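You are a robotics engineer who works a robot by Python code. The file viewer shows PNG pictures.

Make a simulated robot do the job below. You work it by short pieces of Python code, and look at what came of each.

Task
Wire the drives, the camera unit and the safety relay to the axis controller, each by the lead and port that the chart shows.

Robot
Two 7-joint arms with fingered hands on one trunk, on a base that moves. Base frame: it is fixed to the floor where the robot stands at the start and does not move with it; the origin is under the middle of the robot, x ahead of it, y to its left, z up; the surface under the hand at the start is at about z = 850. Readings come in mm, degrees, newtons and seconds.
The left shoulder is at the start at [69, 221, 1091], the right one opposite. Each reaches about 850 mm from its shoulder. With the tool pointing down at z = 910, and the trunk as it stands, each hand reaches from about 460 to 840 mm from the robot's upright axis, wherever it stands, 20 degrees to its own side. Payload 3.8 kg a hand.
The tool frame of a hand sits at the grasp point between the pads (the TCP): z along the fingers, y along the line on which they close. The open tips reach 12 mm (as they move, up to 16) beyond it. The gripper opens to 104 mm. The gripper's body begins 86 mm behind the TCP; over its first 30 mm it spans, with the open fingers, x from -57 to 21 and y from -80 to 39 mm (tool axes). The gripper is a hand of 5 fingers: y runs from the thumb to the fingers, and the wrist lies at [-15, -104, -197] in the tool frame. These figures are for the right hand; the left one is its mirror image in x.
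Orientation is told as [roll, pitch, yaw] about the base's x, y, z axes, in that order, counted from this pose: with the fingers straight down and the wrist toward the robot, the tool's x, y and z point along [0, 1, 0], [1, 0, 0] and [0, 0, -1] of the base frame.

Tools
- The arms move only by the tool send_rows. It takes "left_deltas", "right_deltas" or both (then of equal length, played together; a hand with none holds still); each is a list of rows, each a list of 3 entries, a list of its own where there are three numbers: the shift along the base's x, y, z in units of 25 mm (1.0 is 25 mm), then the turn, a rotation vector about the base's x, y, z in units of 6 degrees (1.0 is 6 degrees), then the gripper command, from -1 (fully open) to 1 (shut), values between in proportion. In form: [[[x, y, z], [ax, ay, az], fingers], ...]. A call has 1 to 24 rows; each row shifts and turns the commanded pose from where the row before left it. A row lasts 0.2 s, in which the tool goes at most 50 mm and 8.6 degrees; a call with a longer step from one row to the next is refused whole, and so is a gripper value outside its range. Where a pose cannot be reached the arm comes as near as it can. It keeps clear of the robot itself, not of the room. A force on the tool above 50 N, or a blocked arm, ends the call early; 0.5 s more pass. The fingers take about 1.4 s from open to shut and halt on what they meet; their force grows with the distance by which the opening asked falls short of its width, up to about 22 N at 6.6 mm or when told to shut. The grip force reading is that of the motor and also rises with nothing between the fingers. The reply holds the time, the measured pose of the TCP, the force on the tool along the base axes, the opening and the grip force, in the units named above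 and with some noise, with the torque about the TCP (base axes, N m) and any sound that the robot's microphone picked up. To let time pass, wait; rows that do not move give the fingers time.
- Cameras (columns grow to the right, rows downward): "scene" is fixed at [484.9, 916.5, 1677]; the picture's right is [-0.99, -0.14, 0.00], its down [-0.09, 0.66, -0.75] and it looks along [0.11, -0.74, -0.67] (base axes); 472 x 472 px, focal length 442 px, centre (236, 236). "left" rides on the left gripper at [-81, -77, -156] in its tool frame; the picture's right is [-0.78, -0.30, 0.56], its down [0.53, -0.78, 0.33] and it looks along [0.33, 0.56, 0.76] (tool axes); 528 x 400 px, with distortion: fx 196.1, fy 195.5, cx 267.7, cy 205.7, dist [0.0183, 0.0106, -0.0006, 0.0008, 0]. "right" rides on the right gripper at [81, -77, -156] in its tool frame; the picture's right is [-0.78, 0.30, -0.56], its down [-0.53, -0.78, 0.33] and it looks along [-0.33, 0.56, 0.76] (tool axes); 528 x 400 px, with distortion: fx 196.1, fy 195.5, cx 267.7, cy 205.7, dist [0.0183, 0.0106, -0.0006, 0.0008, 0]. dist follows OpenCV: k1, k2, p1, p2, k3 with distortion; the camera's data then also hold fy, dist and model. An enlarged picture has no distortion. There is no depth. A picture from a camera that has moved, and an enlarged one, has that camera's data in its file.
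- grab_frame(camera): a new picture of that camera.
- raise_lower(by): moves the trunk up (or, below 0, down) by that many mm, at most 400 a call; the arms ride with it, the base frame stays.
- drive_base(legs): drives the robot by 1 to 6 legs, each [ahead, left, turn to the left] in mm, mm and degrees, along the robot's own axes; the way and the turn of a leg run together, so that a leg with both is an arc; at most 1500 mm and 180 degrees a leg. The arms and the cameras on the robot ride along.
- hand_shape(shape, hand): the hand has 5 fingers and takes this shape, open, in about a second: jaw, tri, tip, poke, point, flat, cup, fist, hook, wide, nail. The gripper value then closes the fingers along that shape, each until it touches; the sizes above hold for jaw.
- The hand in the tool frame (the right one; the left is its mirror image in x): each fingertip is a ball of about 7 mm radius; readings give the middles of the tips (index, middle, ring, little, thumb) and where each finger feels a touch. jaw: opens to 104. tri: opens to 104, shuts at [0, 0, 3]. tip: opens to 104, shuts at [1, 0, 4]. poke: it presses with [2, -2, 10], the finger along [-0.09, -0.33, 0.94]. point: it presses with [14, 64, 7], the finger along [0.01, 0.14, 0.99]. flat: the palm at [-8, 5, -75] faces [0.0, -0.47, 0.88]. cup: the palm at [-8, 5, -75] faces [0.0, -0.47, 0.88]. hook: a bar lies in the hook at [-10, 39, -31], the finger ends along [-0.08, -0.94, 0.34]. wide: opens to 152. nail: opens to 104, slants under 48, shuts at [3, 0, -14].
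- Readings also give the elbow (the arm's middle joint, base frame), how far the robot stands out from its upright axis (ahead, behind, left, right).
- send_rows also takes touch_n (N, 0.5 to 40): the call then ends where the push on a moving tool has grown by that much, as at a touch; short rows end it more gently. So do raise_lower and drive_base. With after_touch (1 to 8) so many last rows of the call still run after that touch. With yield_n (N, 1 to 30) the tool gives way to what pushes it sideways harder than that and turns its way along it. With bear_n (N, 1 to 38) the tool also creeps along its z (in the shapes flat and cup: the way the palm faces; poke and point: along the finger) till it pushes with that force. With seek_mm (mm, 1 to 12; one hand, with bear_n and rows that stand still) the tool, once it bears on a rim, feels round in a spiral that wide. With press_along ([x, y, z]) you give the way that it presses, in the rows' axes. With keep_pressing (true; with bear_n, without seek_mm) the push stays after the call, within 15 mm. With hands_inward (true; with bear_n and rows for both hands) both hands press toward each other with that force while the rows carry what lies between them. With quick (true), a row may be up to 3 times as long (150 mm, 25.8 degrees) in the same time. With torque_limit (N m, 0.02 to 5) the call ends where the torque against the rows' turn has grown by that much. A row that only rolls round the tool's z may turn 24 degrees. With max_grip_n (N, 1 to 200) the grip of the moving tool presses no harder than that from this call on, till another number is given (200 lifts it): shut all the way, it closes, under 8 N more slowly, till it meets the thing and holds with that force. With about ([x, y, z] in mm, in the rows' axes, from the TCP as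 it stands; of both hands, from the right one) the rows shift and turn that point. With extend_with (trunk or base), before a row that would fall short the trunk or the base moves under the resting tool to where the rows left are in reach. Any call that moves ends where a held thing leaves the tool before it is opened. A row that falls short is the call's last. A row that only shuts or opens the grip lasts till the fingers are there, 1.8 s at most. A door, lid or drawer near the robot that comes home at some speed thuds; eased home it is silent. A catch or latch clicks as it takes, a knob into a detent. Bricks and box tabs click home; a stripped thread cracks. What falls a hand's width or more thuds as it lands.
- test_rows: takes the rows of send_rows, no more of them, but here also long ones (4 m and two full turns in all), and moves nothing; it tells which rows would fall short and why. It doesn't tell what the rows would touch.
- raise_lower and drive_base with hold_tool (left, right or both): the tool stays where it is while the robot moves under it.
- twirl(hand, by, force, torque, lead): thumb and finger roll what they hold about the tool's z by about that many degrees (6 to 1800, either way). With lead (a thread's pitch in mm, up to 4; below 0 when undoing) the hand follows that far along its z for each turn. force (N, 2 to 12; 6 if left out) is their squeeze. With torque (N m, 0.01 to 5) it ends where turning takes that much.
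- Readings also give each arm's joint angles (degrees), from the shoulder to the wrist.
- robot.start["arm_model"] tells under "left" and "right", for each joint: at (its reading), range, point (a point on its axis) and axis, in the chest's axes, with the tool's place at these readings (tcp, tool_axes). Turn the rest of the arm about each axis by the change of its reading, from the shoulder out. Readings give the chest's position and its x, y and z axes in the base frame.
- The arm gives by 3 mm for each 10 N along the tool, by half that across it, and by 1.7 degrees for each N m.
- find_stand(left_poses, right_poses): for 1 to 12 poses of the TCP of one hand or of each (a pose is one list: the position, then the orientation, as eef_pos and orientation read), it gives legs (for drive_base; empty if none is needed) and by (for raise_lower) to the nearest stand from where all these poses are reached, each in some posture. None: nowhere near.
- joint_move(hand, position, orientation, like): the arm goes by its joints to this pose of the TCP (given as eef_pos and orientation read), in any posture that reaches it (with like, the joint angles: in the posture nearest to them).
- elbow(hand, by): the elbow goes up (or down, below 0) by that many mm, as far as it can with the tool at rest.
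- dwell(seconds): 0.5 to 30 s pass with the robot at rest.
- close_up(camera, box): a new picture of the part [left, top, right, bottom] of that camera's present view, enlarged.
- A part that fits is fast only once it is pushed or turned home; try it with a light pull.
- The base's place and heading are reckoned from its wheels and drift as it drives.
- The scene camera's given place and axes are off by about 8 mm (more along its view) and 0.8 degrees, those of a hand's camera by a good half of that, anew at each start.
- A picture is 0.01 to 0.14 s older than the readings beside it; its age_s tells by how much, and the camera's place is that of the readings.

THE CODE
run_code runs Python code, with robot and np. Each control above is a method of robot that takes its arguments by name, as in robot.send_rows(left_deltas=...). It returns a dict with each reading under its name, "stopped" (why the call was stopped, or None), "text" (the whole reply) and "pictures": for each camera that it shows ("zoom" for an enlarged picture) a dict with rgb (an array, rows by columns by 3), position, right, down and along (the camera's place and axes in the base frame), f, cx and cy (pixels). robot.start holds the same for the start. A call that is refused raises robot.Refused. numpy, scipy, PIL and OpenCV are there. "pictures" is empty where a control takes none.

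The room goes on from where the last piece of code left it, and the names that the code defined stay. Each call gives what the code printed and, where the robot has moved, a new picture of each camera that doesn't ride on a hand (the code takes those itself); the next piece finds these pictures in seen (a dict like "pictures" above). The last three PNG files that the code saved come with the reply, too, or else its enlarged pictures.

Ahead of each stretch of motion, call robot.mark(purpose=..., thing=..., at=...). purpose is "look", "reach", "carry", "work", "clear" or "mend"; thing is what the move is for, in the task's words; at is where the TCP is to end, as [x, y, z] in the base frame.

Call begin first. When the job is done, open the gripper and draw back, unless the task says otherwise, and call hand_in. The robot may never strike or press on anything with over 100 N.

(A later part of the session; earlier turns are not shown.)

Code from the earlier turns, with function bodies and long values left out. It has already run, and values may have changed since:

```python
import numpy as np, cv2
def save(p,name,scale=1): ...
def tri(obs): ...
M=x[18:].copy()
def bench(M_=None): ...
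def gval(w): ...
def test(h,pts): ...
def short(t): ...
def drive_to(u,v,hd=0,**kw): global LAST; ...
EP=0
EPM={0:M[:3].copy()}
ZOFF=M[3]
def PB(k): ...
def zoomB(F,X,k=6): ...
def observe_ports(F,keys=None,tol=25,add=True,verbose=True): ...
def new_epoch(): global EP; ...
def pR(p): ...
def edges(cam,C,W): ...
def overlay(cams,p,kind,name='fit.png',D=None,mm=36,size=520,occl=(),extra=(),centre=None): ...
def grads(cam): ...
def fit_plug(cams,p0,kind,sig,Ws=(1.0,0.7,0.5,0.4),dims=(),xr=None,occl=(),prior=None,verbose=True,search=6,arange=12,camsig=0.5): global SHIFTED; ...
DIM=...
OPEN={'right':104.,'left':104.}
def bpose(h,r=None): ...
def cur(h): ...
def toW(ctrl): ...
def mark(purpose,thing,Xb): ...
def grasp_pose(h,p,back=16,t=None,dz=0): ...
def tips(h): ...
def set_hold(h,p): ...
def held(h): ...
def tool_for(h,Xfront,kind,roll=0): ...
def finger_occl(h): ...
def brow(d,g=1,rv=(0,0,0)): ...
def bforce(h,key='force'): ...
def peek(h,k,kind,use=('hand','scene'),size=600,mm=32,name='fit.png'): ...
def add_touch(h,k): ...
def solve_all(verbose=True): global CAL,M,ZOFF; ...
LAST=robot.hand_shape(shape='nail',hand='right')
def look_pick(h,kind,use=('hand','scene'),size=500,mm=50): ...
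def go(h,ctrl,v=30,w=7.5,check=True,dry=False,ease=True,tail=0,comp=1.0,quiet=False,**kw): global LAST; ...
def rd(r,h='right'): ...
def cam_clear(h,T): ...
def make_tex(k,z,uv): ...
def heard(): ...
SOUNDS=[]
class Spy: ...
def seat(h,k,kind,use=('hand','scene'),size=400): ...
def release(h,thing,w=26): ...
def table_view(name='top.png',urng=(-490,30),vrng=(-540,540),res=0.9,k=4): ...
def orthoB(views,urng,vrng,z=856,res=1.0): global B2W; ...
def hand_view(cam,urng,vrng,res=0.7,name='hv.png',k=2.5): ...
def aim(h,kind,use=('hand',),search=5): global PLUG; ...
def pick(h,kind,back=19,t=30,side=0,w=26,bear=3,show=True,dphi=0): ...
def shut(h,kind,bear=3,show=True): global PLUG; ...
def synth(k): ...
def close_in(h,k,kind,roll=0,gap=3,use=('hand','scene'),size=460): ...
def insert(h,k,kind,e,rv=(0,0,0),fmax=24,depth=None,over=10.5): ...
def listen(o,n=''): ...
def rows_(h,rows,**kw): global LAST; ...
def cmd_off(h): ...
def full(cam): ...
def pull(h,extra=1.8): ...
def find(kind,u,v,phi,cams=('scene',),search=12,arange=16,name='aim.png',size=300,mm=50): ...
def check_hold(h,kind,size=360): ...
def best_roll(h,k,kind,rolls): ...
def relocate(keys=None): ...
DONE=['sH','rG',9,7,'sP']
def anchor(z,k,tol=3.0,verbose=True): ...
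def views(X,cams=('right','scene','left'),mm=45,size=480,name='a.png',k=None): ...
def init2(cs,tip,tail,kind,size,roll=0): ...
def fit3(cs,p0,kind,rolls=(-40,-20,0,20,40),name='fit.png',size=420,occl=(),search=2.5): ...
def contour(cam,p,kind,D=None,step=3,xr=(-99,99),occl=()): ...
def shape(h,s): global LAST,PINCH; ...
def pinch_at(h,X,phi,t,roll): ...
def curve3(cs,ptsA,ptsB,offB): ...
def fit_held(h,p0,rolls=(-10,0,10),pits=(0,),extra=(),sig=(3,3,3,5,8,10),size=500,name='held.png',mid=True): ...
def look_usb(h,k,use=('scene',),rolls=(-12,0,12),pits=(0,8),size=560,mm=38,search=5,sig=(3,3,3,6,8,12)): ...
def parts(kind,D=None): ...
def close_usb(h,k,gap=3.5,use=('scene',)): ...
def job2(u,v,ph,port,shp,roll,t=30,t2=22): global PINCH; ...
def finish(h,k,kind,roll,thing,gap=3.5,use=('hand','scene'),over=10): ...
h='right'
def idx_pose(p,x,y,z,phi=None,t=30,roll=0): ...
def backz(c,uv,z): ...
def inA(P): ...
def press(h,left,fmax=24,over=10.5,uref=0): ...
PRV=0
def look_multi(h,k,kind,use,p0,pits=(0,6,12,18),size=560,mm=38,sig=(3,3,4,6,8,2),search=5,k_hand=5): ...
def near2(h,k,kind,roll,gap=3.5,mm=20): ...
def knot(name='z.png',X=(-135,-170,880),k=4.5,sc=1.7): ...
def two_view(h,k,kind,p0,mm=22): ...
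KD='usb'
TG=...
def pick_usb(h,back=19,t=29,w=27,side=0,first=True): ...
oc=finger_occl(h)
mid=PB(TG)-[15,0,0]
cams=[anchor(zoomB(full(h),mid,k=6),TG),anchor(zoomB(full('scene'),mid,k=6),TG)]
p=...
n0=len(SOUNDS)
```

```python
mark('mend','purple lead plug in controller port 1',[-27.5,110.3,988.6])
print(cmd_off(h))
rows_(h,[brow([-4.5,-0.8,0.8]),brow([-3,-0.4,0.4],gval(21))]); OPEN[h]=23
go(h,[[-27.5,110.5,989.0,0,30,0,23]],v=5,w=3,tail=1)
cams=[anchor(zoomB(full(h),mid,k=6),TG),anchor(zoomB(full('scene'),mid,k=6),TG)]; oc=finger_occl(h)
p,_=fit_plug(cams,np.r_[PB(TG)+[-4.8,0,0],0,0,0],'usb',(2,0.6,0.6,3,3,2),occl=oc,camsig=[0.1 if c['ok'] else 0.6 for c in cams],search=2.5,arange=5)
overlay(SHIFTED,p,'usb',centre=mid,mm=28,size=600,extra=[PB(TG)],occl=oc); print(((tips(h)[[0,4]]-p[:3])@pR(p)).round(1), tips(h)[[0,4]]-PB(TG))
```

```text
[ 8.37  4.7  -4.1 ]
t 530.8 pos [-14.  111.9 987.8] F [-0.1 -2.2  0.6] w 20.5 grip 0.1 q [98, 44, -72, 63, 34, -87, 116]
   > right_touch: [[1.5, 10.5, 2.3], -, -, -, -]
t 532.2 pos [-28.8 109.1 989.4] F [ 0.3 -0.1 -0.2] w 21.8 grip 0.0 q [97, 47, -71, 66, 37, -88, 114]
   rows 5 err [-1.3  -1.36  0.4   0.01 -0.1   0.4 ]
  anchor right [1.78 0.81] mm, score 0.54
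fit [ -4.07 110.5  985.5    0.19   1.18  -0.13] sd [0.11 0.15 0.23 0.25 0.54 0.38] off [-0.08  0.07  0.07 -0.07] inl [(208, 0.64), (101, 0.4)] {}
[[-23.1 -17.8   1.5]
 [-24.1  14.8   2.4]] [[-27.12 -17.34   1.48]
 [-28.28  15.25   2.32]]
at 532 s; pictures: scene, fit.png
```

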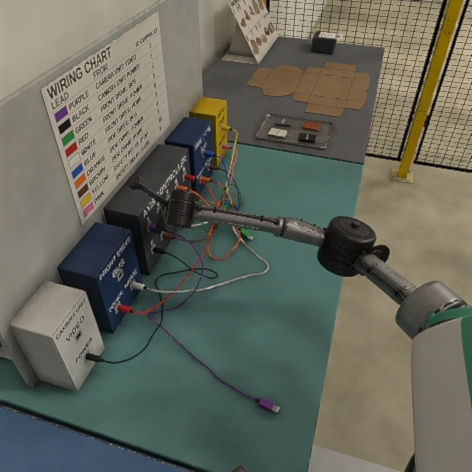

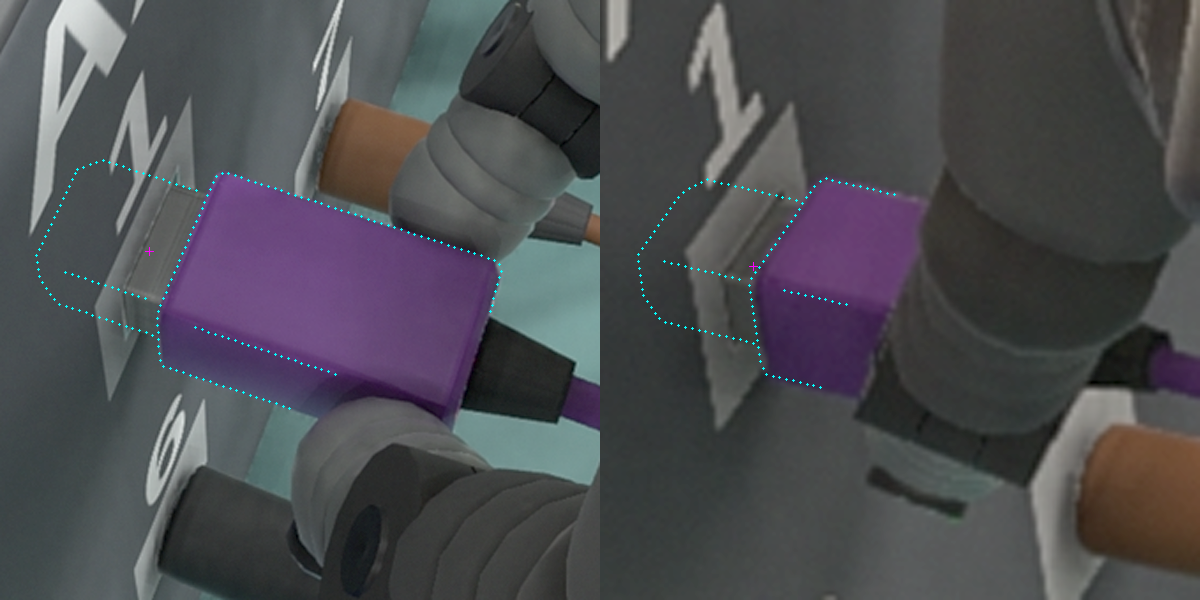

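```python
mark('work','purple lead plug into controller port 1',[-19,110,988])
rows_(h,[brow([1.8,1.9,-1.0],gval(19)),brow([0,0,0],1)]); OPEN[h]=0; print(tips(h)[[0,4]]-PB(TG),bforce(h))
n0=len(SOUNDS)
rows_(h,[brow([3.4,0.6,-0.3],1,[0,0,-0.4]),brow([3.4,0.7,-0.3],1,[0,0,-0.4]),brow([3.2,0.4,-0.2],1,[0,0,-0.4]),brow([3.0,0.2,0])],touch_n=22)
print(tips(h)[[0,4]]-PB(TG),len(SOUNDS)-n0)
if len(SOUNDS)>n0: pull(h); DONE.append(TG)
seat(h,TG,KD,size=480)
```

```text
t 534.0 pos [-25.2 111.9 987.1] F [-0.3 -1.6  1.3] w 11.2 grip 21.8 q [97, 46, -71, 66, 37, -88, 114]
   > right_touch: [[0.3, 9.1, 3.6], -, -, -, [-0.4, -5.9, 2.1]]
[[-23.24 -11.98  -1.77]
 [-24.62  12.8    0.48]] [-0.33 -1.58  1.3 ]
   SOUND rows heard: snap
t 535.3 pos [-19.6 112.3 987.9] F [-13.6  -3.1   0.5] w 11.5 grip 22.2 q [98, 43, -71, 61, 36, -88, 113]
   > right_touch: [[0.6, 11.5, 4.0], -, -, -, [-2.2, -4.2, 2.4]]
   > heard: snap
[[-17.66 -13.37  -0.74]
 [-19.87  11.39   0.05]] 1
t 536.5 pos [-21.8 113.9 986.5] F [ 4.1 -1.   0.3] w 11.5 grip 21.8 q [97, 45, -70, 64, 36, -88, 114]
   > right_touch: [[-0.1, 11.9, 4.3], -, -, -, [0.7, -5.1, 2.4]]
   pull: L 11.5 moved -2.2 F [ 4.1 -1.   0.3]
fit [  0.65 109.9  985.17   0.28   0.95   1.68] sd [0.2  0.22 0.23 0.66 1.08 0.58] off [-0.16  0.95  0.   -0.02] inl [(100, 0.68), (31, 0.97)] {}
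   seat [ 0.65 -0.1   0.09  0.28  0.95  1.68]
at 537 s; pictures: scene, fit.png
```

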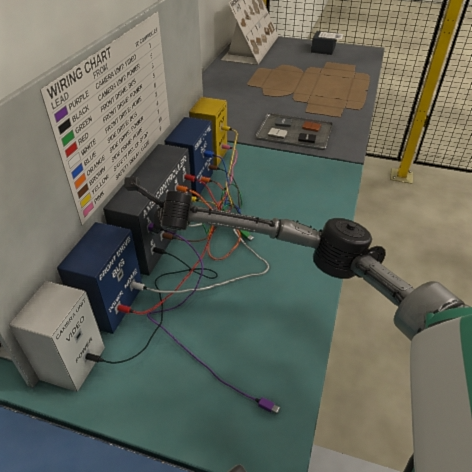

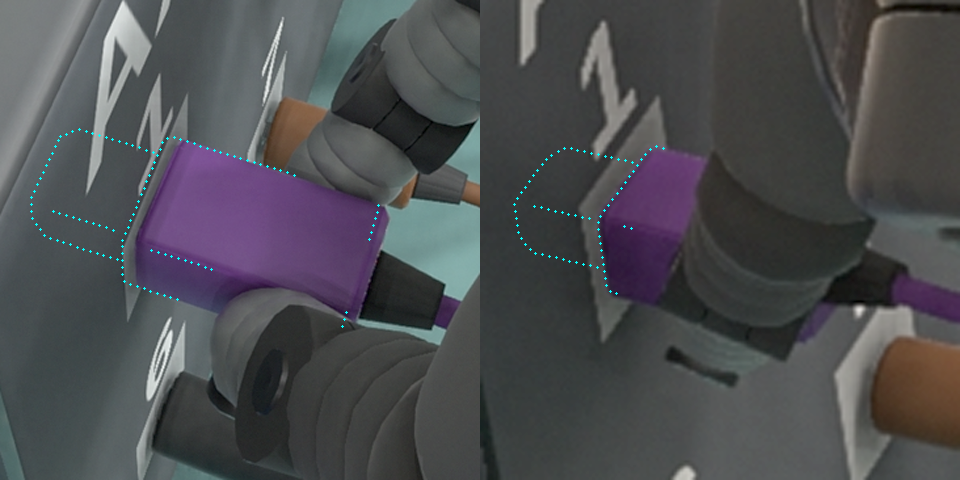

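```python
U1=find('usb',-368,393,165,cams=('scene',),search=12,arange=22,name='u1.png'); print(U1)
table_view(name='top.png',urng=(-440,30),vrng=(-420,500),res=0.72)
PLUG=U1.copy(); G=grasp_pose(h,PLUG,20,30); c=cur(h)
E=pinch_at(h,PB('cV')+[-18+14,0,0],0,24,0); E2=pinch_at(h,PB('cV')+[-18+14,0,0],0,30,0)
path=[np.r_[c[:3]+[-14,0,28],c[3:6],30],[-115,130,1040,18,29,0,30],[-240,260,1005,85,30,0,30],[-330,365,945,G[3]-22,30,0,30],np.r_[G[:2],G[2]+62,G[3]-2,G[4:6],30],np.r_[G[:2],G[2]+42,G[3:6],30]]
back=[np.r_[G,30],np.r_[G+[0,0,60,0,0,0],0],[-310,400,970,120,29,0,0],[-220,420,1000,55,28,0,0],[-120,425,995,8,26,0,0],np.r_[E2,0],np.r_[E,0]]
print(short(test(h,toW(path+back))))
```

```text
fit [-382.83  396.31  856.79  169.34   -0.47   -0.19] sd [0.21 0.29 0.39 0.26 0.44 0.37] off [-0.01  0.  ] inl [(256, 0.73)] {}
[-382.83  396.31  856.79  169.34   -0.47   -0.19]
every row is in reach
at 537 s; pictures: scene, u1.png, top.png
```

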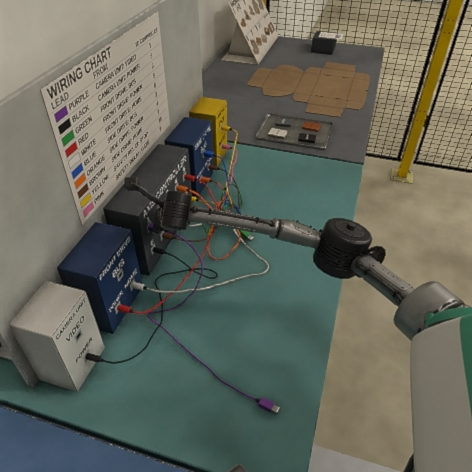

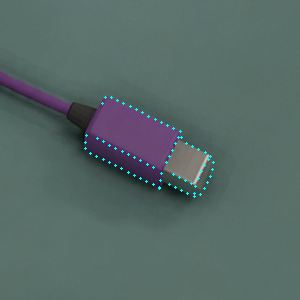

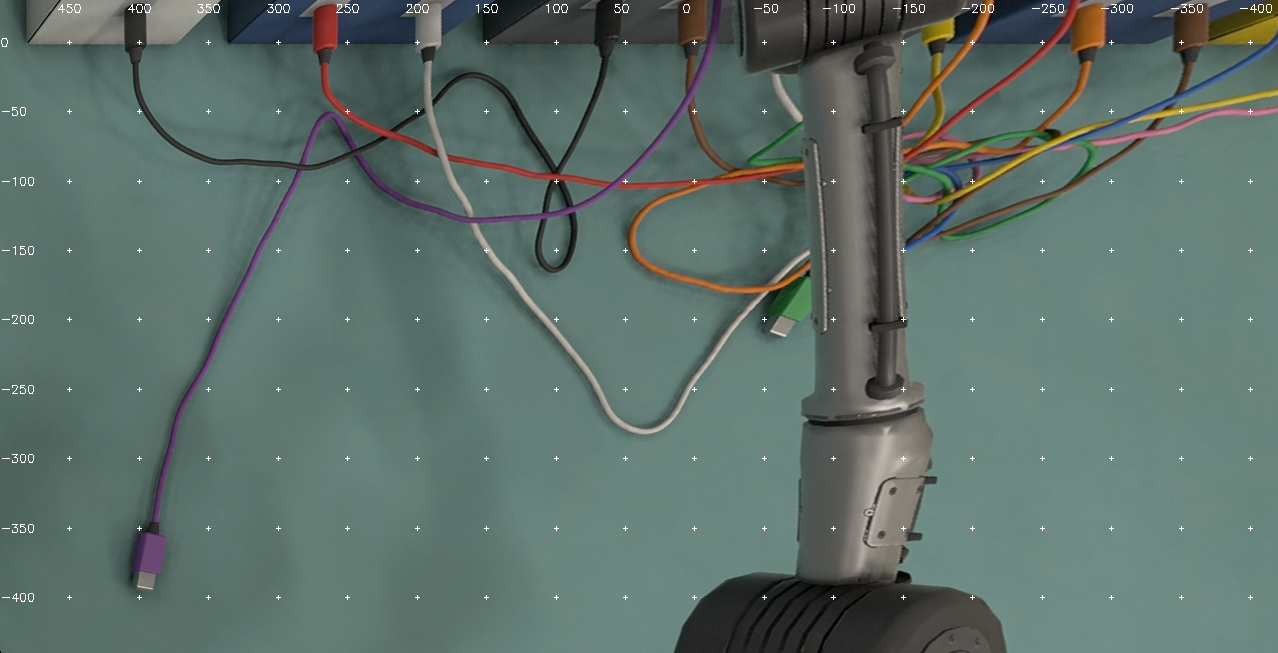

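```python
release(h,'purple lead plug',w=30); TG='cV'; mark('reach','purple lead plug',G)
go(h,path,w=8,tail=1)
Z=zoomB(full(h),PLUG[:3]-pR(PLUG)[:,0]*10,k=4.5)
P1,_=fit_plug([Z],PLUG,'usb',[3,3,0.4,4,1,1],camsig=0.1,search=4,arange=6,occl=finger_occl(h)); overlay(SHIFTED,P1,'usb',size=420,mm=40,name='aim.png',occl=finger_occl(h))
if np.linalg.norm(P1[:2]-PLUG[:2])<3.5 and abs(P1[3]-PLUG[3])<4:
    PLUG=P1; p=pick_usb(h,back=20,t=30,w=30,first=False)
```

```text
t 537.6 pos [-23.9 111.9 988. ] F [-0.1 -0.   0.7] w 30.7 grip 0.2 q [97, 45, -70, 64, 36, -88, 114]
t 543.5 pos [-362.3  389.4  902.7] F [ 0.9 -0.1  0.5] w 32.5 grip 0.0 q [83, 68, -73, 109, 128, -79, -33]
   rows 26 err [-1.39 -3.25  1.26 -0.04  0.2  -0.3 ]
fit [-382.85  396.06  856.44  169.35   -0.14   -0.38] sd [0.11 0.16 0.35 0.24 0.57 0.53] off [-0.    0.01] inl [(169, 0.7)] {}
t 544.7 pos [-361.6  391.   867.3] F [ 0.2  0.2 -0.1] w 32.5 grip 0.0 q [80, 67, -74, 108, 126, -77, -35]
   rows 4 err [-0.63 -1.45 -1.58 -0.04 -0.    0.1 ]
t 546.1 pos [-361.3  392.9  862.7] F [-0.7 -0.2  0.9] w 24.7 grip 8.8 q [79, 67, -74, 108, 125, -76, -36]
   > right_touch: [[1.1, 8.2, 1.7], -, -, -, [1.0, -7.7, 1.0]]
   > stopped in row 5 (right hand): touch as t
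[-19.2 -14.    5.  -20.3  13.9   6.2]
t 547.5 pos [-362.2  392.4  861.5] F [ 0.2 -1.   1.9] w 12.3 grip 18.6 q [79, 67, -74, 108, 125, -76, -36]
   > right_mean force: [0.48, -0.79, 3.94]
   > right_touch: [[0.8, 8.1, 3.9], -, -, -, [0.0, -9.6, 4.8]]
  slide 3.7
held [-384.68  397.17  853.09  168.4    -1.09    0.56] 0.66 tips [-20.6 -11.8   5.3 -20.5  13.3   6.3]
in hand: front [15.69  0.54 18.77] axis [0.86 0.02 0.52]
at 548 s; pictures: scene, aim.png, held.png
```

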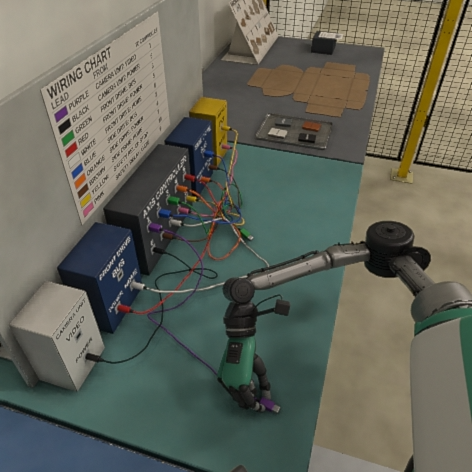

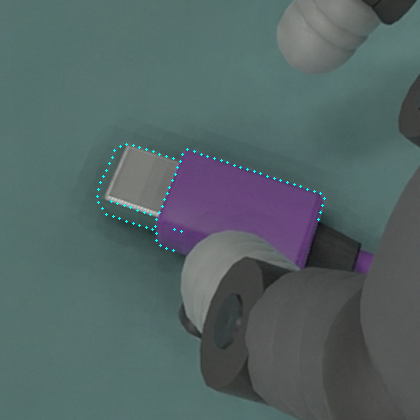

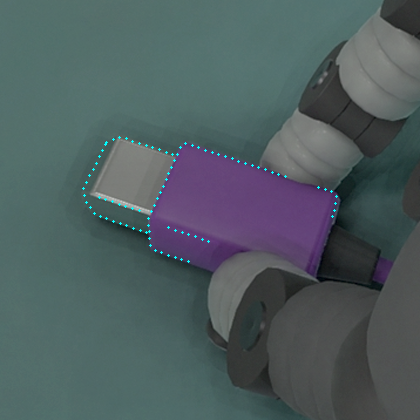

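```python
zs=zoomB(full('scene'),PLUG[:3]-pR(PLUG)[:,0]*10,k=6)
p=fit_held(h,PLUG,rolls=(0,),extra=[zs],sig=(3,3,1.0,4,4,5),size=560); print(tips(h)[[0,4]])
```

```text
held [-384.33  395.67  856.43  168.45   -1.13    0.56] 1.22 tips [-19.9 -13.2   1.9 -19.8  11.8   3. ]
in hand: front [16.82 -0.88 15.57] axis [0.86 0.01 0.52]
[[-362.26  404.62  858.64]
 [-367.35  380.14  859.92]]
at 548 s; pictures: held.png
```

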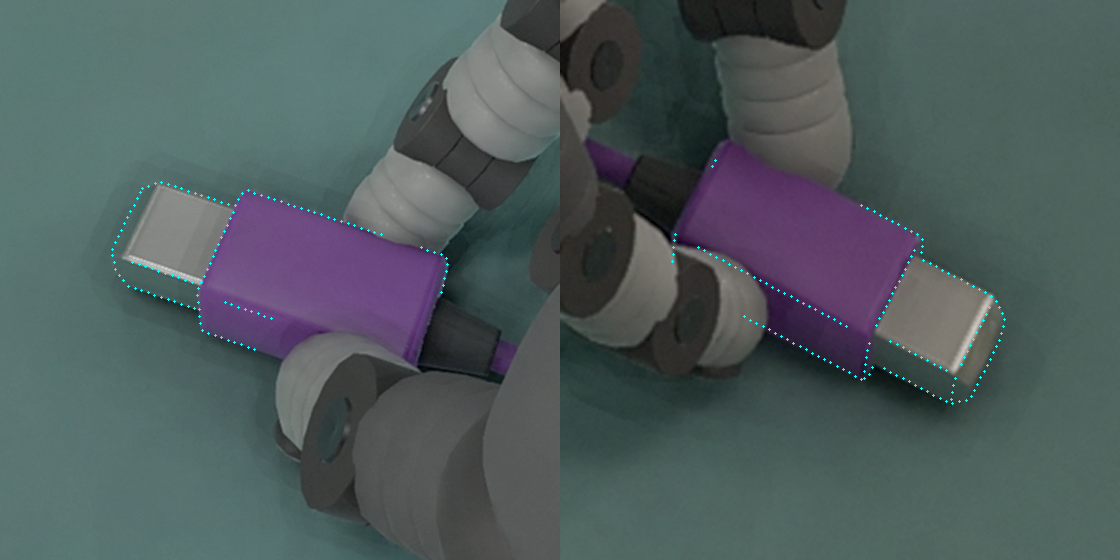

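```python
pre=tool_for(h,PB(TG)-[DIM[KD]['Lp']+22,0,0],KD); pre[5]=0; pre[4]-=1; print(pre)
mark('carry','purple lead plug to camera unit VIDEO',pre)
c=cur(h)
go(h,[np.r_[c[:3]+[2,0,45],c[3:6],0],[-315,400,960,128,30,0,0],[-235,420,990,62,30,0,0],[-150,427,995,12,30,0,0],np.r_[pre[:3]+[-40,1,8],pre[3]+2,pre[4:6],0],pre],w=8,tail=1)
print(held(h))
p,e=look_usb(h,TG,use=('scene','left'),size=460)
```

```text
[-57.33 423.81 974.72   0.86  30.12   0.     0.  ]
t 553.6 pos [-57.6 424.3 972.5] F [ 0.1 -0.4  0. ] w 11.0 grip 9.8 q [104, 17, -84, 72, 44, -108, 143]
   > right_touch: [[1.4, 7.6, 4.6], -, -, -, [1.4, -8.3, 3.3]]
   rows 26 err [-0.31  0.46 -2.22  0.14  0.08  0.1 ]
[-35.29 425.56 967.51   0.15  -0.92   0.47]
  anchor right [0.79 1.08] mm, score 0.87
  anchor left [-0.78  0.59] mm, score 0.52
tip-hole [-20.96  -1.64  -3.08] yaw,pitch,roll [-0.41  0.5   2.89] [0.79 0.37 0.01]
in hand: front [17.72  1.24 16.81] axis [0.87 0.03 0.49]
tips [-20.3 -12.6   3.  -21.3  13.9   3.5]
at 554 s; pictures: scene, fit.png
```

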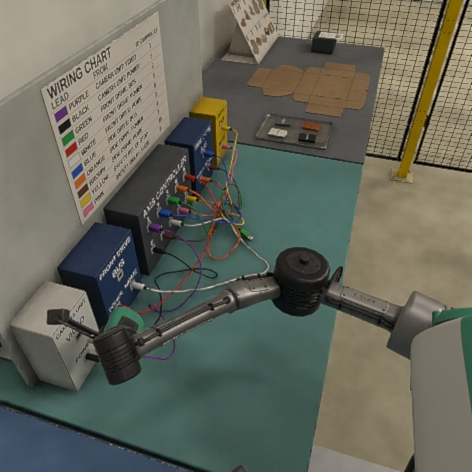

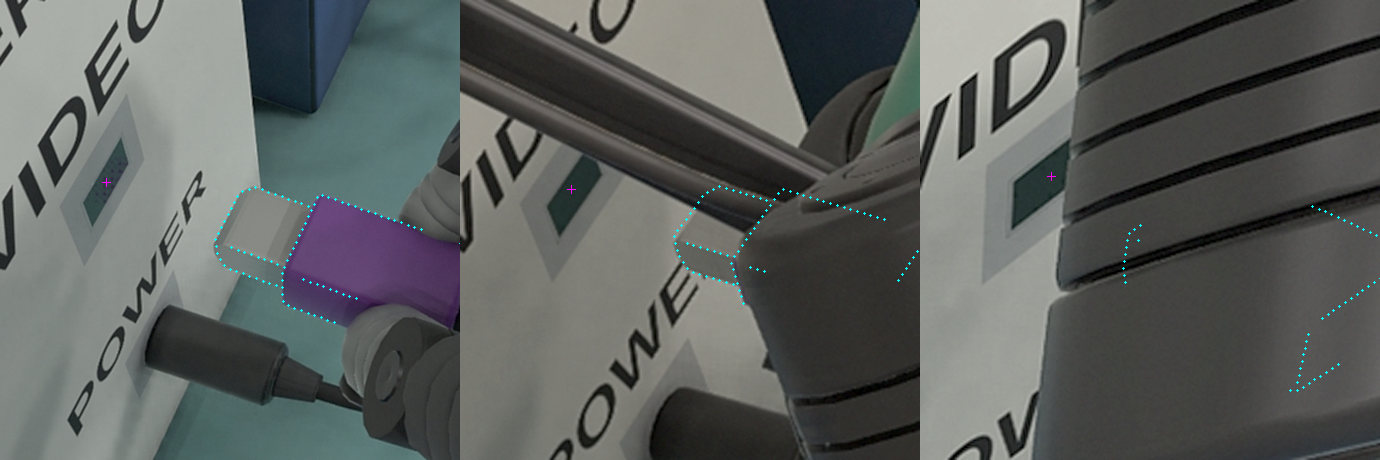

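```python
q=held(h); q[5]=0.8; set_hold(h,q)
p,e=look_usb(h,TG,use=('scene',),rolls=(0,),pits=(0,),size=640,mm=26,search=2.5,sig=(2,2,2,3,3,1.5))
```

```text
in hand: front [17.72  1.24 16.81] axis [0.87 0.03 0.49]
  anchor right [0.79 1.08] mm, score 0.87
tip-hole [-20.95  -1.6   -2.95] yaw,pitch,roll [-0.35  0.78  2.71] [0.79 0.38]
in hand: front [17.77  1.22 16.75] axis [0.87 0.02 0.49]
tips [-20.3 -12.6   3.  -21.3  13.9   3.6]
at 554 s; pictures: fit.png
```

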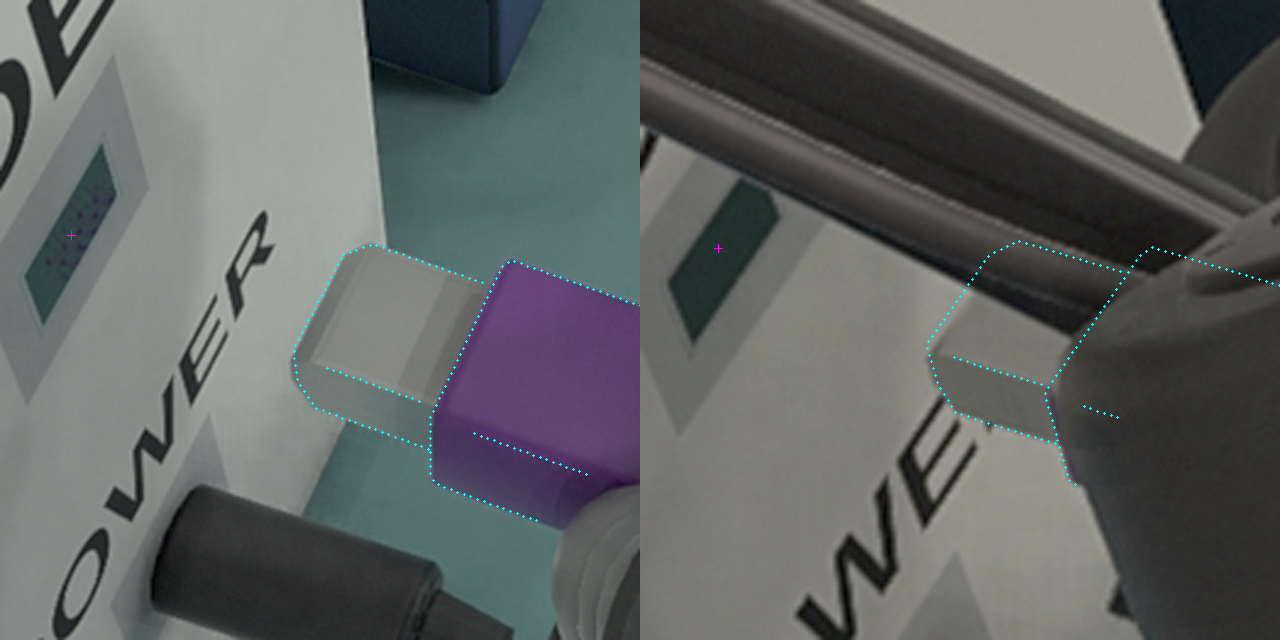

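```python
def press(h,left,fmax=24,over=10.5,uref=0):
    sv=0.18; n0=len(SOUNDS); F=bforce(h)
    L=left+over-max(0,-F[0])/1.8; lat=np.clip(F[1:]/2.5,-1.5,1.5)*(np.abs(F[1:])>1.4); rv=[0,-PRV/4,-0.3]; dz=-0.13*over
    rows_(h,[brow([L/4,sv*over*0.25+lat[0],lat[1]+dz*0.3],1,rv),brow([L/4,sv*over*0.45,dz*0.4],1,rv),brow([L/4,sv*over*0.2,dz*0.2],1,rv),brow([L/4,sv*over*0.1,dz*0.1],1,rv)],touch_n=fmax)
    print('   in by',round(bpose(h)[0][0]-uref,1),LAST[h+'_fingertips'][0],LAST[h+'_fingertips'][4]); cmd_off(h); return len(SOUNDS)>n0
p,e=close_usb(h,TG,gap=3.5,use=('scene',))
```

```text
camera clear 94.1 every row is in reach
t 554.9 pos [-40.  426.1 973.8] F [ 0.3 -0.4 -0.5] w 12.1 grip 9.3 q [104, 13, -86, 64, 42, -106, 139]
   > right_touch: [[2.1, 8.1, 4.4], -, -, -, [1.3, -7.9, 2.7]]
   rows 6 err [ 0.12  0.21 -2.11  0.15  0.04 -0.2 ]
  anchor right [ 1.06 -0.72] mm, score 0.84
tip-hole [-4.84  0.77 -1.2 ] yaw,pitch,roll [ 0.11 -0.08  0.41] [0.83 0.14]
in hand: front [16.95  0.73 15.23] axis [0.87 0.02 0.49]
tips [-18.9 -13.1   2.2 -19.8  13.4   2.5]
at 555 s; pictures: scene, fit.png
```

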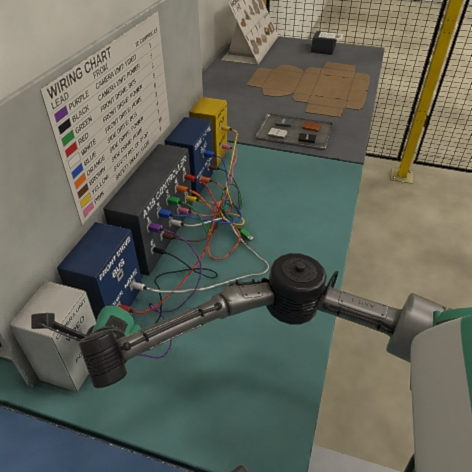

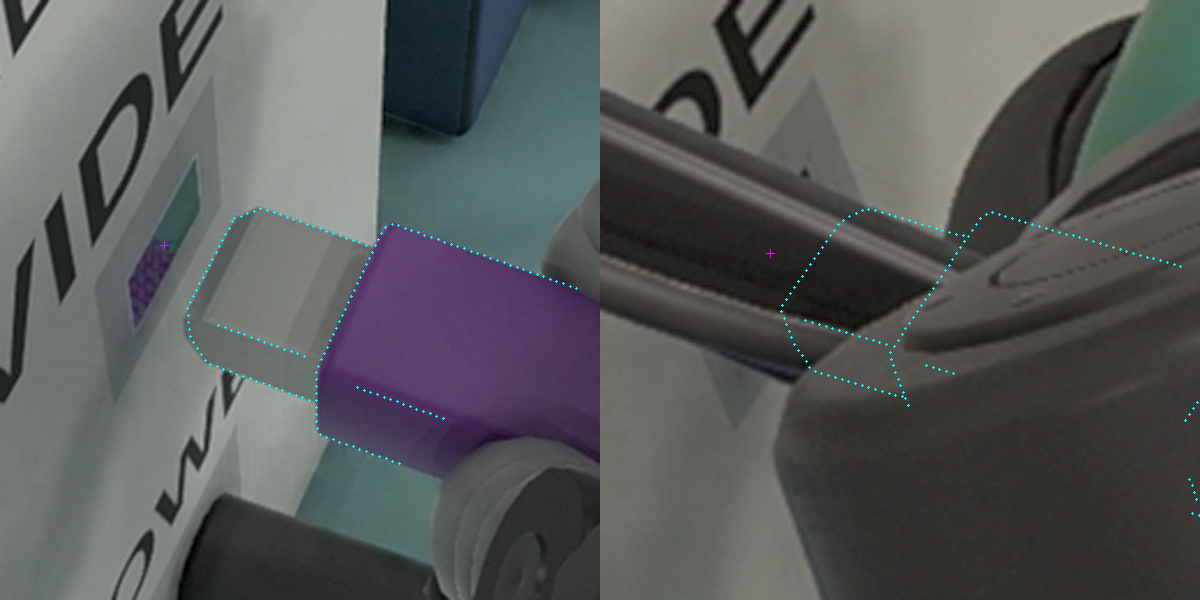

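```python
mark('work','purple lead plug into camera unit VIDEO',tool_for(h,PB(TG),KD))
ok=insert(h,TG,KD,np.array([-4.6,0.4,-1.6]),over=10)
if ok: pull(h); DONE.append(TG)
seat(h,TG,KD,size=520,use=('hand',)); print(ok, tips(h)[[0,4]]-PB(TG))
```

```text
t 556.6 pos [-30.5 425.2 977.2] F [-5.2 -0.4  0.1] w 12.0 grip 18.8 q [104, 11, -86, 59, 42, -105, 137]
   > right_touch: [[0.9, 8.4, 3.9], -, -, -, [0.6, -8.4, 2.8]]
   in by 4.9
t 557.9 pos [-21.  424.6 977.6] F [-17.4  -3.1  -1.8] w 11.2 grip 22.3 q [105, 7, -86, 52, 41, -103, 136]
   > right_touch: [[0.5, 10.2, 4.2], -, -, -, [-4.7, -6.0, 2.2]]
   in by 14.4 [0.2, 12.8, 4.7] [-3.7, -11.2, 2.4]
fit [  0.01 424.93 970.04   3.19  -1.85  -0.43] sd [0.96 0.28 0.29 0.81 1.43 0.65] off [ 0.2  -0.21] inl [(112, 0.52)] {}
   seat [ 0.01 -0.07 -0.03  3.19 -1.85 -0.43]
False [[-18.54 -13.4    4.13]
 [-22.95  10.6    3.1 ]]
at 558 s; pictures: scene, fit.png
```

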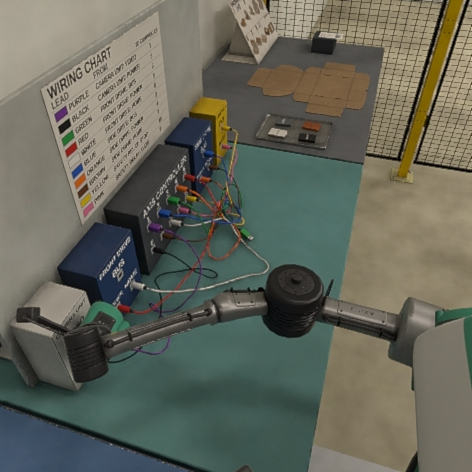

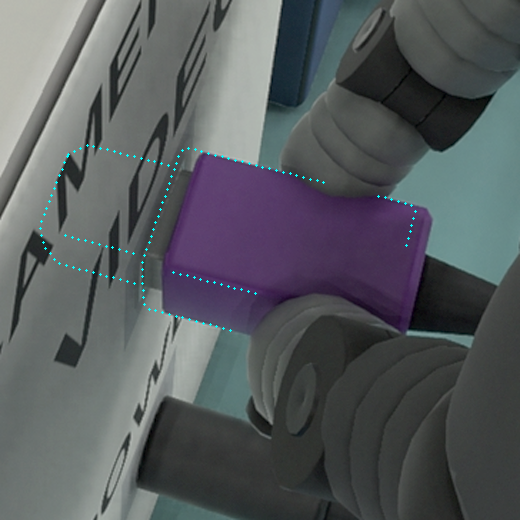

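```python
n0=len(SOUNDS)
rows_(h,[brow([-1.2,-0.4,-0.7],1,[0,0,-4]),brow([0,-0.2,-0.5],1,[0,0,-4]),brow([1.4,0,0],1,[0,0,-2]),brow([1.4,0,0])],touch_n=8)
print(tips(h)[[0,4]]-PB(TG),len(SOUNDS)-n0)
if len(SOUNDS)>n0: pull(h); DONE.append(TG)
seat(h,TG,KD,size=520,use=('hand',))
```

```text
SOUND rows heard: snap
t 559.3 pos [-14.9 425.4 977. ] F [-12.2  -1.    1.2] w 11.1 grip 22.2 q [105, -4, -85, 32, 40, -104, 137]
   > right_touch: [[0.4, 8.7, 3.9], -, -, -, [-4.5, -5.8, 2.1]]
   > heard: snap
[[-14.73 -12.75   3.47]
 [-18.03  10.74   2.08]] 1
t 560.3 pos [-19.  427.  975.2] F [3.  2.  2.3] w 10.3 grip 22.2 q [105, -1, -85, 38, 40, -106, 138]
   > right_touch: [[0.9, 8.8, 3.7], -, -, -, [-2.1, -6.9, 1.9]]
   pull: L 6.9 moved -4.1 F [3.  2.  2.3]
fit [ -0.34 425.03 970.    -0.54   1.23  -1.29] sd [0.96 0.27 0.27 0.38 0.74 0.68] off [-0.21  0.76] inl [(101, 0.81)] {}
   seat [-0.34  0.03 -0.07 -0.54  1.23 -1.29]
at 560 s; pictures: scene, fit.png
```

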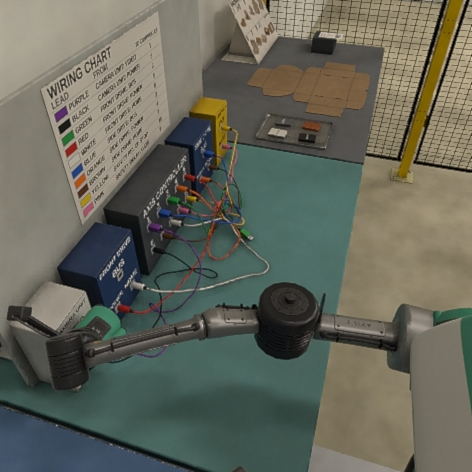

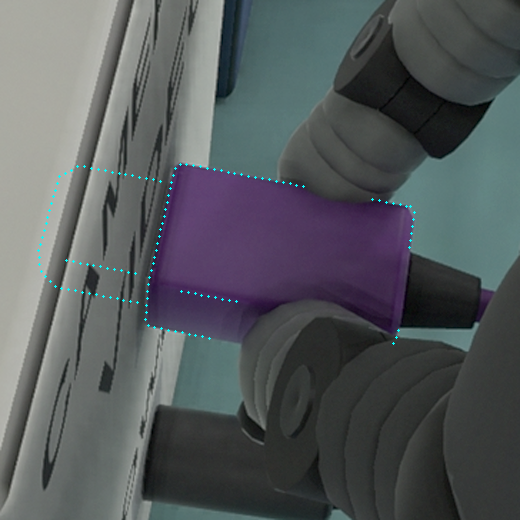

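```python
Fs=full('scene'); zs=zoomB(Fs,[-185,-75,858],k=6)
best=None
for ro in (0,-20,20):
  for pit in (0,-15):
    q=np.array([-199,-68,857,150,pit,ro]); p,_=fit_plug([zs],q,'usb',[6,6,1.5,10,8,12],camsig=0.2,search=6,arange=14,verbose=False)
    C=contour(SHIFTED[0],p,'usb',step=3); dd,w=edges(SHIFTED[0],C,4); s=np.mean(w*(np.abs(dd)<1.2)); print(ro,pit,p,round(s,2))
    if best is None or s>best[0]: best=(s,p,SHIFTED)
GB=best[1]; overlay(best[2],GB,'usb',size=600,mm=45,name='aim.png')
knot(X=(-125,-110,880),k=4,sc=2.4)
```

```text
0 0 [-200.23  -61.74  857.07  157.58  -16.4    -3.72] 0.67
0 -15 [-199.79  -61.95  857.16  161.08  -20.57   -2.82] 0.73
-20 0 [-197.2   -63.91  857.08  148.15   -3.75   -5.75] 0.53
-20 -15 [-199.79  -61.92  857.19  161.01  -20.5    -2.92] 0.74
20 0 [-199.66  -62.01  857.22  158.52  -17.38   -1.7 ] 0.68
20 -15 [-199.82  -61.99  857.13  161.15  -20.26    0.7 ] 0.63
at 560 s; pictures: aim.png, z.png
```

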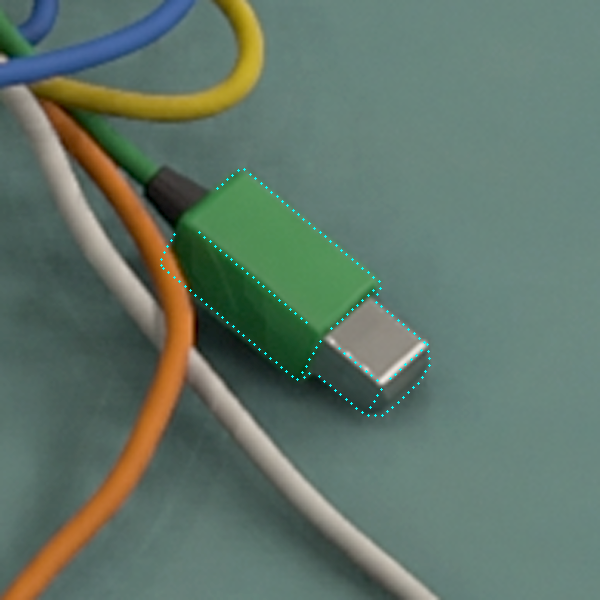

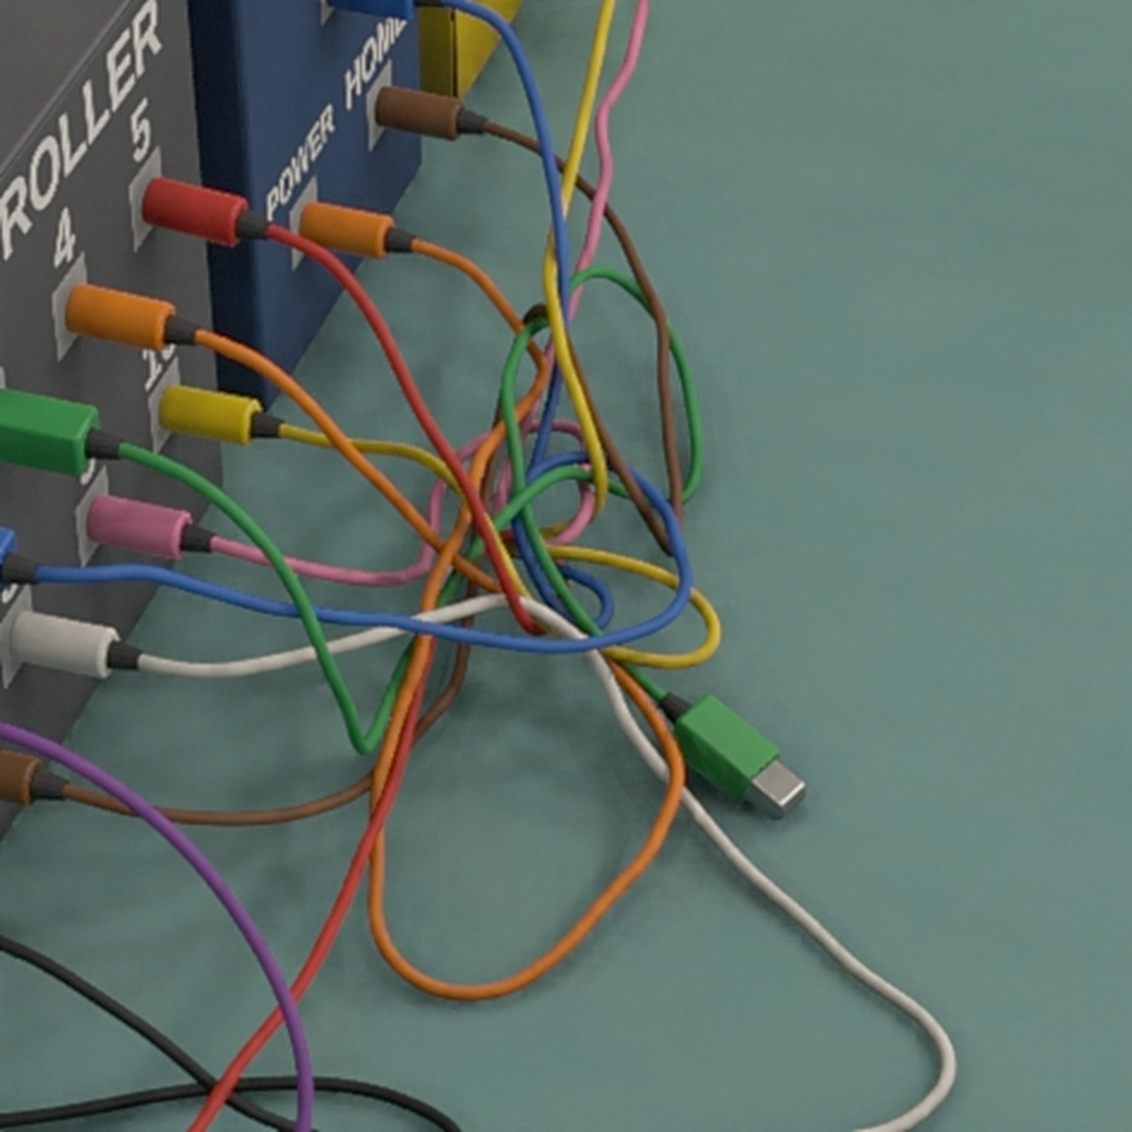

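```python
GB=np.array([-199.8,-62,857.2,160,-19,-3]); KD='usb'
Xp=GB[:3]-pR(GB)[:,0]*19; print(Xp)
for vr in (560,500,460,420,380):
  for t in (8,14):
    G=pinch_at(h,Xp,160,t,0); E=pinch_at(h,PB('fB')+[-18+14,0,0],-7,t+19-5,0)
    pts=[[-130,vr-200,1030,5,28,0],[-190,(vr-200-65)/2,1010,80,20,0],G+[0,0,70,-5,0,0],G,G+[-30,30,30,-20,0,0],[-200,130,930,105,t+15,0],[-140,320,970,85,t+19,0],[-90,270,975,10,t+19,0],E]
    e_=[np.r_[q[0]+4,q[1]-(vr-560),q[2:6],0] for q in np.array(pts,float)]
    print(vr,t,short(test(h,toW(e_)))[:170].replace('right hand would fall short: ',''))
```

```text
[-182.92  -68.14  863.39]
560 8 row 3, 4, 5, 6 (row 3: the arm is stretched; short by 86.0 mm and 28.0 degrees; another posture of the arm reaches the last pose; with extend
560 14 row 3, 4, 5, 6 (row 3: the arm is stretched; short by 95.0 mm and 31.0 degrees; another posture of the arm reaches the last pose; with extend
500 8 row 3, 4, 5 (row 3: the arm is stretched; short by 48.0 mm and 18.0 degrees; another posture of the arm reaches the last pose; with extend_wi
500 14 row 3, 4, 5 (row 3: the arm is stretched; short by 60.0 mm and 23.0 degrees; another posture of the arm reaches the last pose; with extend_wi
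460 8 row 3, 4, 5 (row 3: the arm is stretched; short by 21.0 mm and 9.0 degrees; another posture of the arm reaches the last pose; with extend_wit
460 14 row 3, 4, 5 (row 3: the arm is stretched; short by 37.0 mm and 15.0 degrees; another posture of the arm reaches the last pose; with extend_wi
420 8 row 4 (row 4: the arm is stretched; short by 36.0 mm and 3.0 degrees; another posture of the arm reaches the last pose; with extend_with the 
420 14 row 3, 4, 5 (row 3: the arm is stretched; short by 14.0 mm and 7.0 degrees; another posture of the arm reaches the last pose; with extend_wit
380 8 row 9 (row 9: the arm is stretched; short by 9.0 mm and 2.0 degrees; the last pose is in reach with the trunk moved by -50.0 mm; with extend_
380 14 every row is in reach
at 560 s; pictures: scene
```

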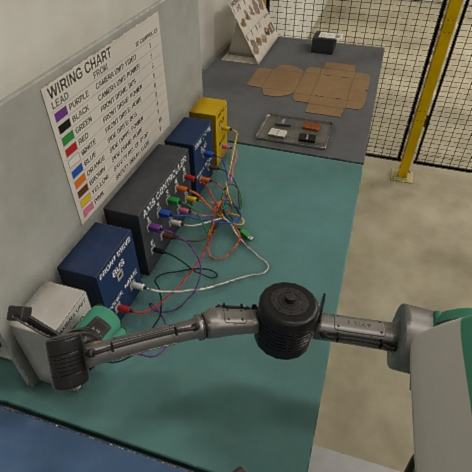

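```python
release(h,'purple lead plug',w=30); TG=None
G=pinch_at(h,Xp,160,13,0); mark('reach','green lead plug',G); c=cur(h)
go(h,[np.r_[c[:3]+[-14,0,28],c[3:6],30],[-110,390,1030,15,26,0,30],[-185,270,1015,70,20,0,30]])
drive_to(-738,378)
relocate(keys=['fB']+[])if False else None
F=full(h); save(F['rgb'],'r.png',2); print(cur(h))
```

```text
t 561.4 pos [-18.3 425.2 975.1] F [-0.4  0.7  0.4] w 30.1 grip 0.1 q [105, -2, -85, 37, 40, -106, 138]
t 564.5 pos [-184.6  269.4 1014.2] F [-0.7 -0.  -0.6] w 28.4 grip 0.0 q [100, 76, -71, 113, 74, -71, 65]
   rows 13 err [ 0.4  -0.57 -0.8   0.01  0.2  -0.3 ]
leg [   4.56 -181.66] 0.39451936517740194
None [113.2, 537.4, -9.8] [-739.05  371.67    0.  ]
[-178.33   88.2  1013.2    70.41   20.2    -0.3    30.  ]
at 567 s; pictures: scene, r.png
```

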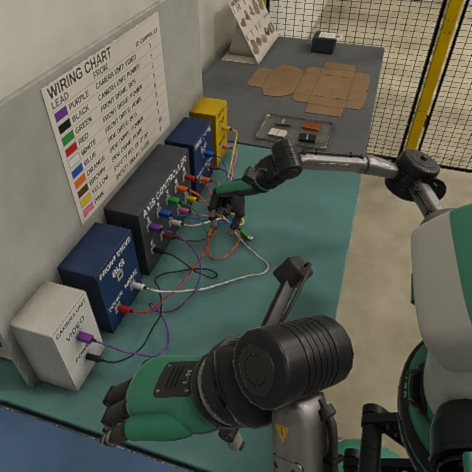

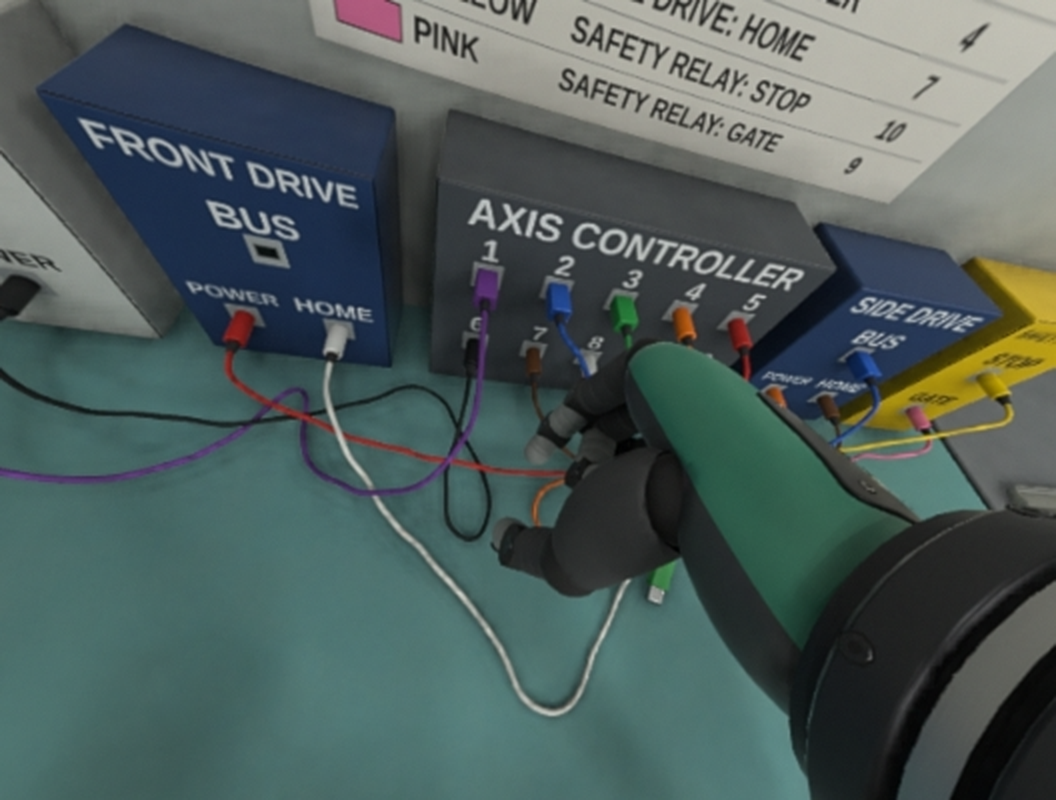

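```python
print(EPM, M)
FL=full('left')
observe_ports(F,keys=['fB'],tol=45,add=False); observe_ports(FL,keys=['fB'],tol=45,add=False)
ims=[]
for k,kd in [('fP','barrel'),(1,'usb'),(3,'usb'),(5,'barrel'),('sB','usb'),('rS','jack')]:
    ims.append(overlay([zoomB(F,PB(k)-[14,0,0],k=6)],np.r_[PB(k),0,0,0],kd,size=300,mm=34,name=None,centre=PB(k)-[14,0,0]))
save(np.vstack([np.hstack(ims[:3]),np.hstack(ims[3:])]),'fit.png')
```

```text
{0: array([779.61,  51.61,  -9.4 ]), 1: array([778.06,  47.67,  -9.78]), 2: array([777.47,  48.38,  -9.87]), 3: array([777.54,  47.88,  -9.86]), 4: array([777.3 ,  44.13,  -9.91])} [777.3   44.13  -9.91  -4.92]
right [('fB', [-8.8, 0.7])]
left [('fB', [-3.6, 9.5])]
at 567 s; pictures: fit.png
```

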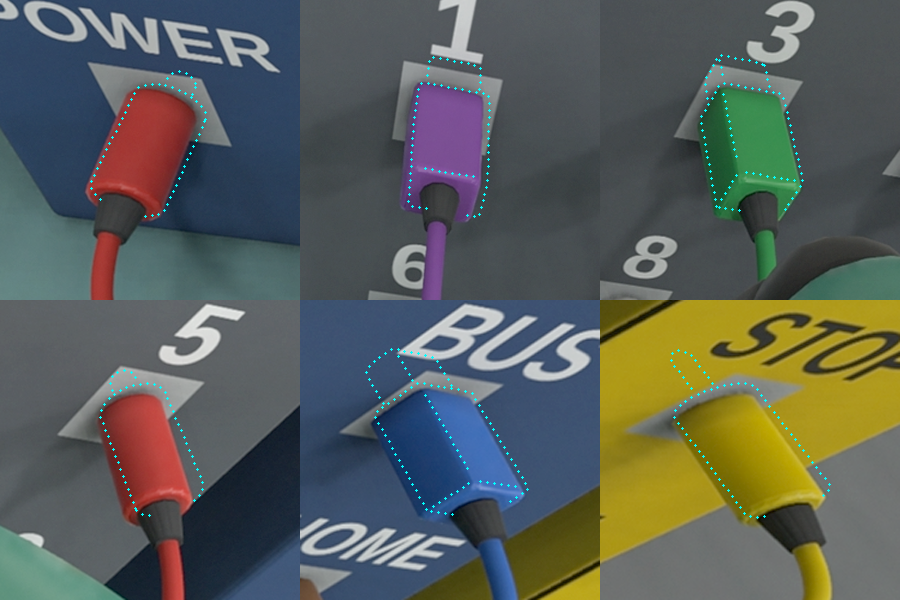

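```python
new_epoch()
ob=observe_ports(F,keys=['fB'],tol=45,add=False)+observe_ports(FL,keys=['fB'],tol=45,add=False)
Xt,r_=tri([(zoomB(FF,PB('fB')),o['uv']) for FF,o in zip((F,FL),ob)]); dB=Xt-PB('fB'); print(dB,r_)
o_,Rb=bench(); sh=(Rb@np.array([np.clip(dB[0],-2,2),dB[1],0]))[:2]; EPM[EP][:2]+=sh; M=np.r_[EPM[EP],ZOFF]
observe_ports(full(h),keys=['fB'],tol=45,add=False); observe_ports(full('left'),keys=['fB'],tol=45,add=False)
TG='fB'; a_=np.radians(GB[3]); dA=np.array([np.cos(a_),np.sin(a_),0]); nA=np.array([-np.sin(a_),np.cos(a_),0])
Hh=pinch_at(h,Xp+[0,0,42],160,13,0)
path=[[-200,20,985,115,16,0,28],np.r_[Hh[:2]+[-4,6],Hh[2]+35,152,13,0,24],np.r_[Hh,24]]
print(short(test(h,toW(path+[np.r_[pinch_at(h,Xp,160,13,0),24]]))))
go(h,path,tail=1)
F=full(h); Z=zoomB(F,Xp,k=4.5); zs=zoomB(full('scene'),Xp,k=6)
p,_=fit_plug([Z,zs],GB,'usb',[3,3,2,6,6,6],camsig=[0.1,1],search=4,arange=8,occl=finger_occl(h))
overlay(SHIFTED,p,'usb',size=640,mm=45,name='aim.png',centre=Xp); save(F['rgb'],'r.png',2)
```

```text
right [('fB', [-8.8, 0.7])]
left [('fB', [-3.6, 9.5])]
[-0.72  1.98 -1.  ] [0.73 0.73]
right [('fB', [1.4, 0.6])]
left [('fB', [0.7, 4.3])]
every row is in reach
t 570.0 pos [-179.8  -65.4  908.7] F [ 0.5 -0.3  0.5] w 22.8 grip 0.1 q [94, 51, -69, 35, 114, -103, -77]
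   rows 15 err [ 1.72  2.73  0.14 -0.09  0.3  -0.2 ]
fit [-200.83  -63.47  855.27  159.3   -18.68   -0.93] sd [0.15 0.17 0.57 0.16 0.32 0.42] off [-0.02  0.01 -1.39 -0.63] inl [(202, 0.59), (158, 0.63)] {}
at 570 s; pictures: scene, aim.png, r.png
```

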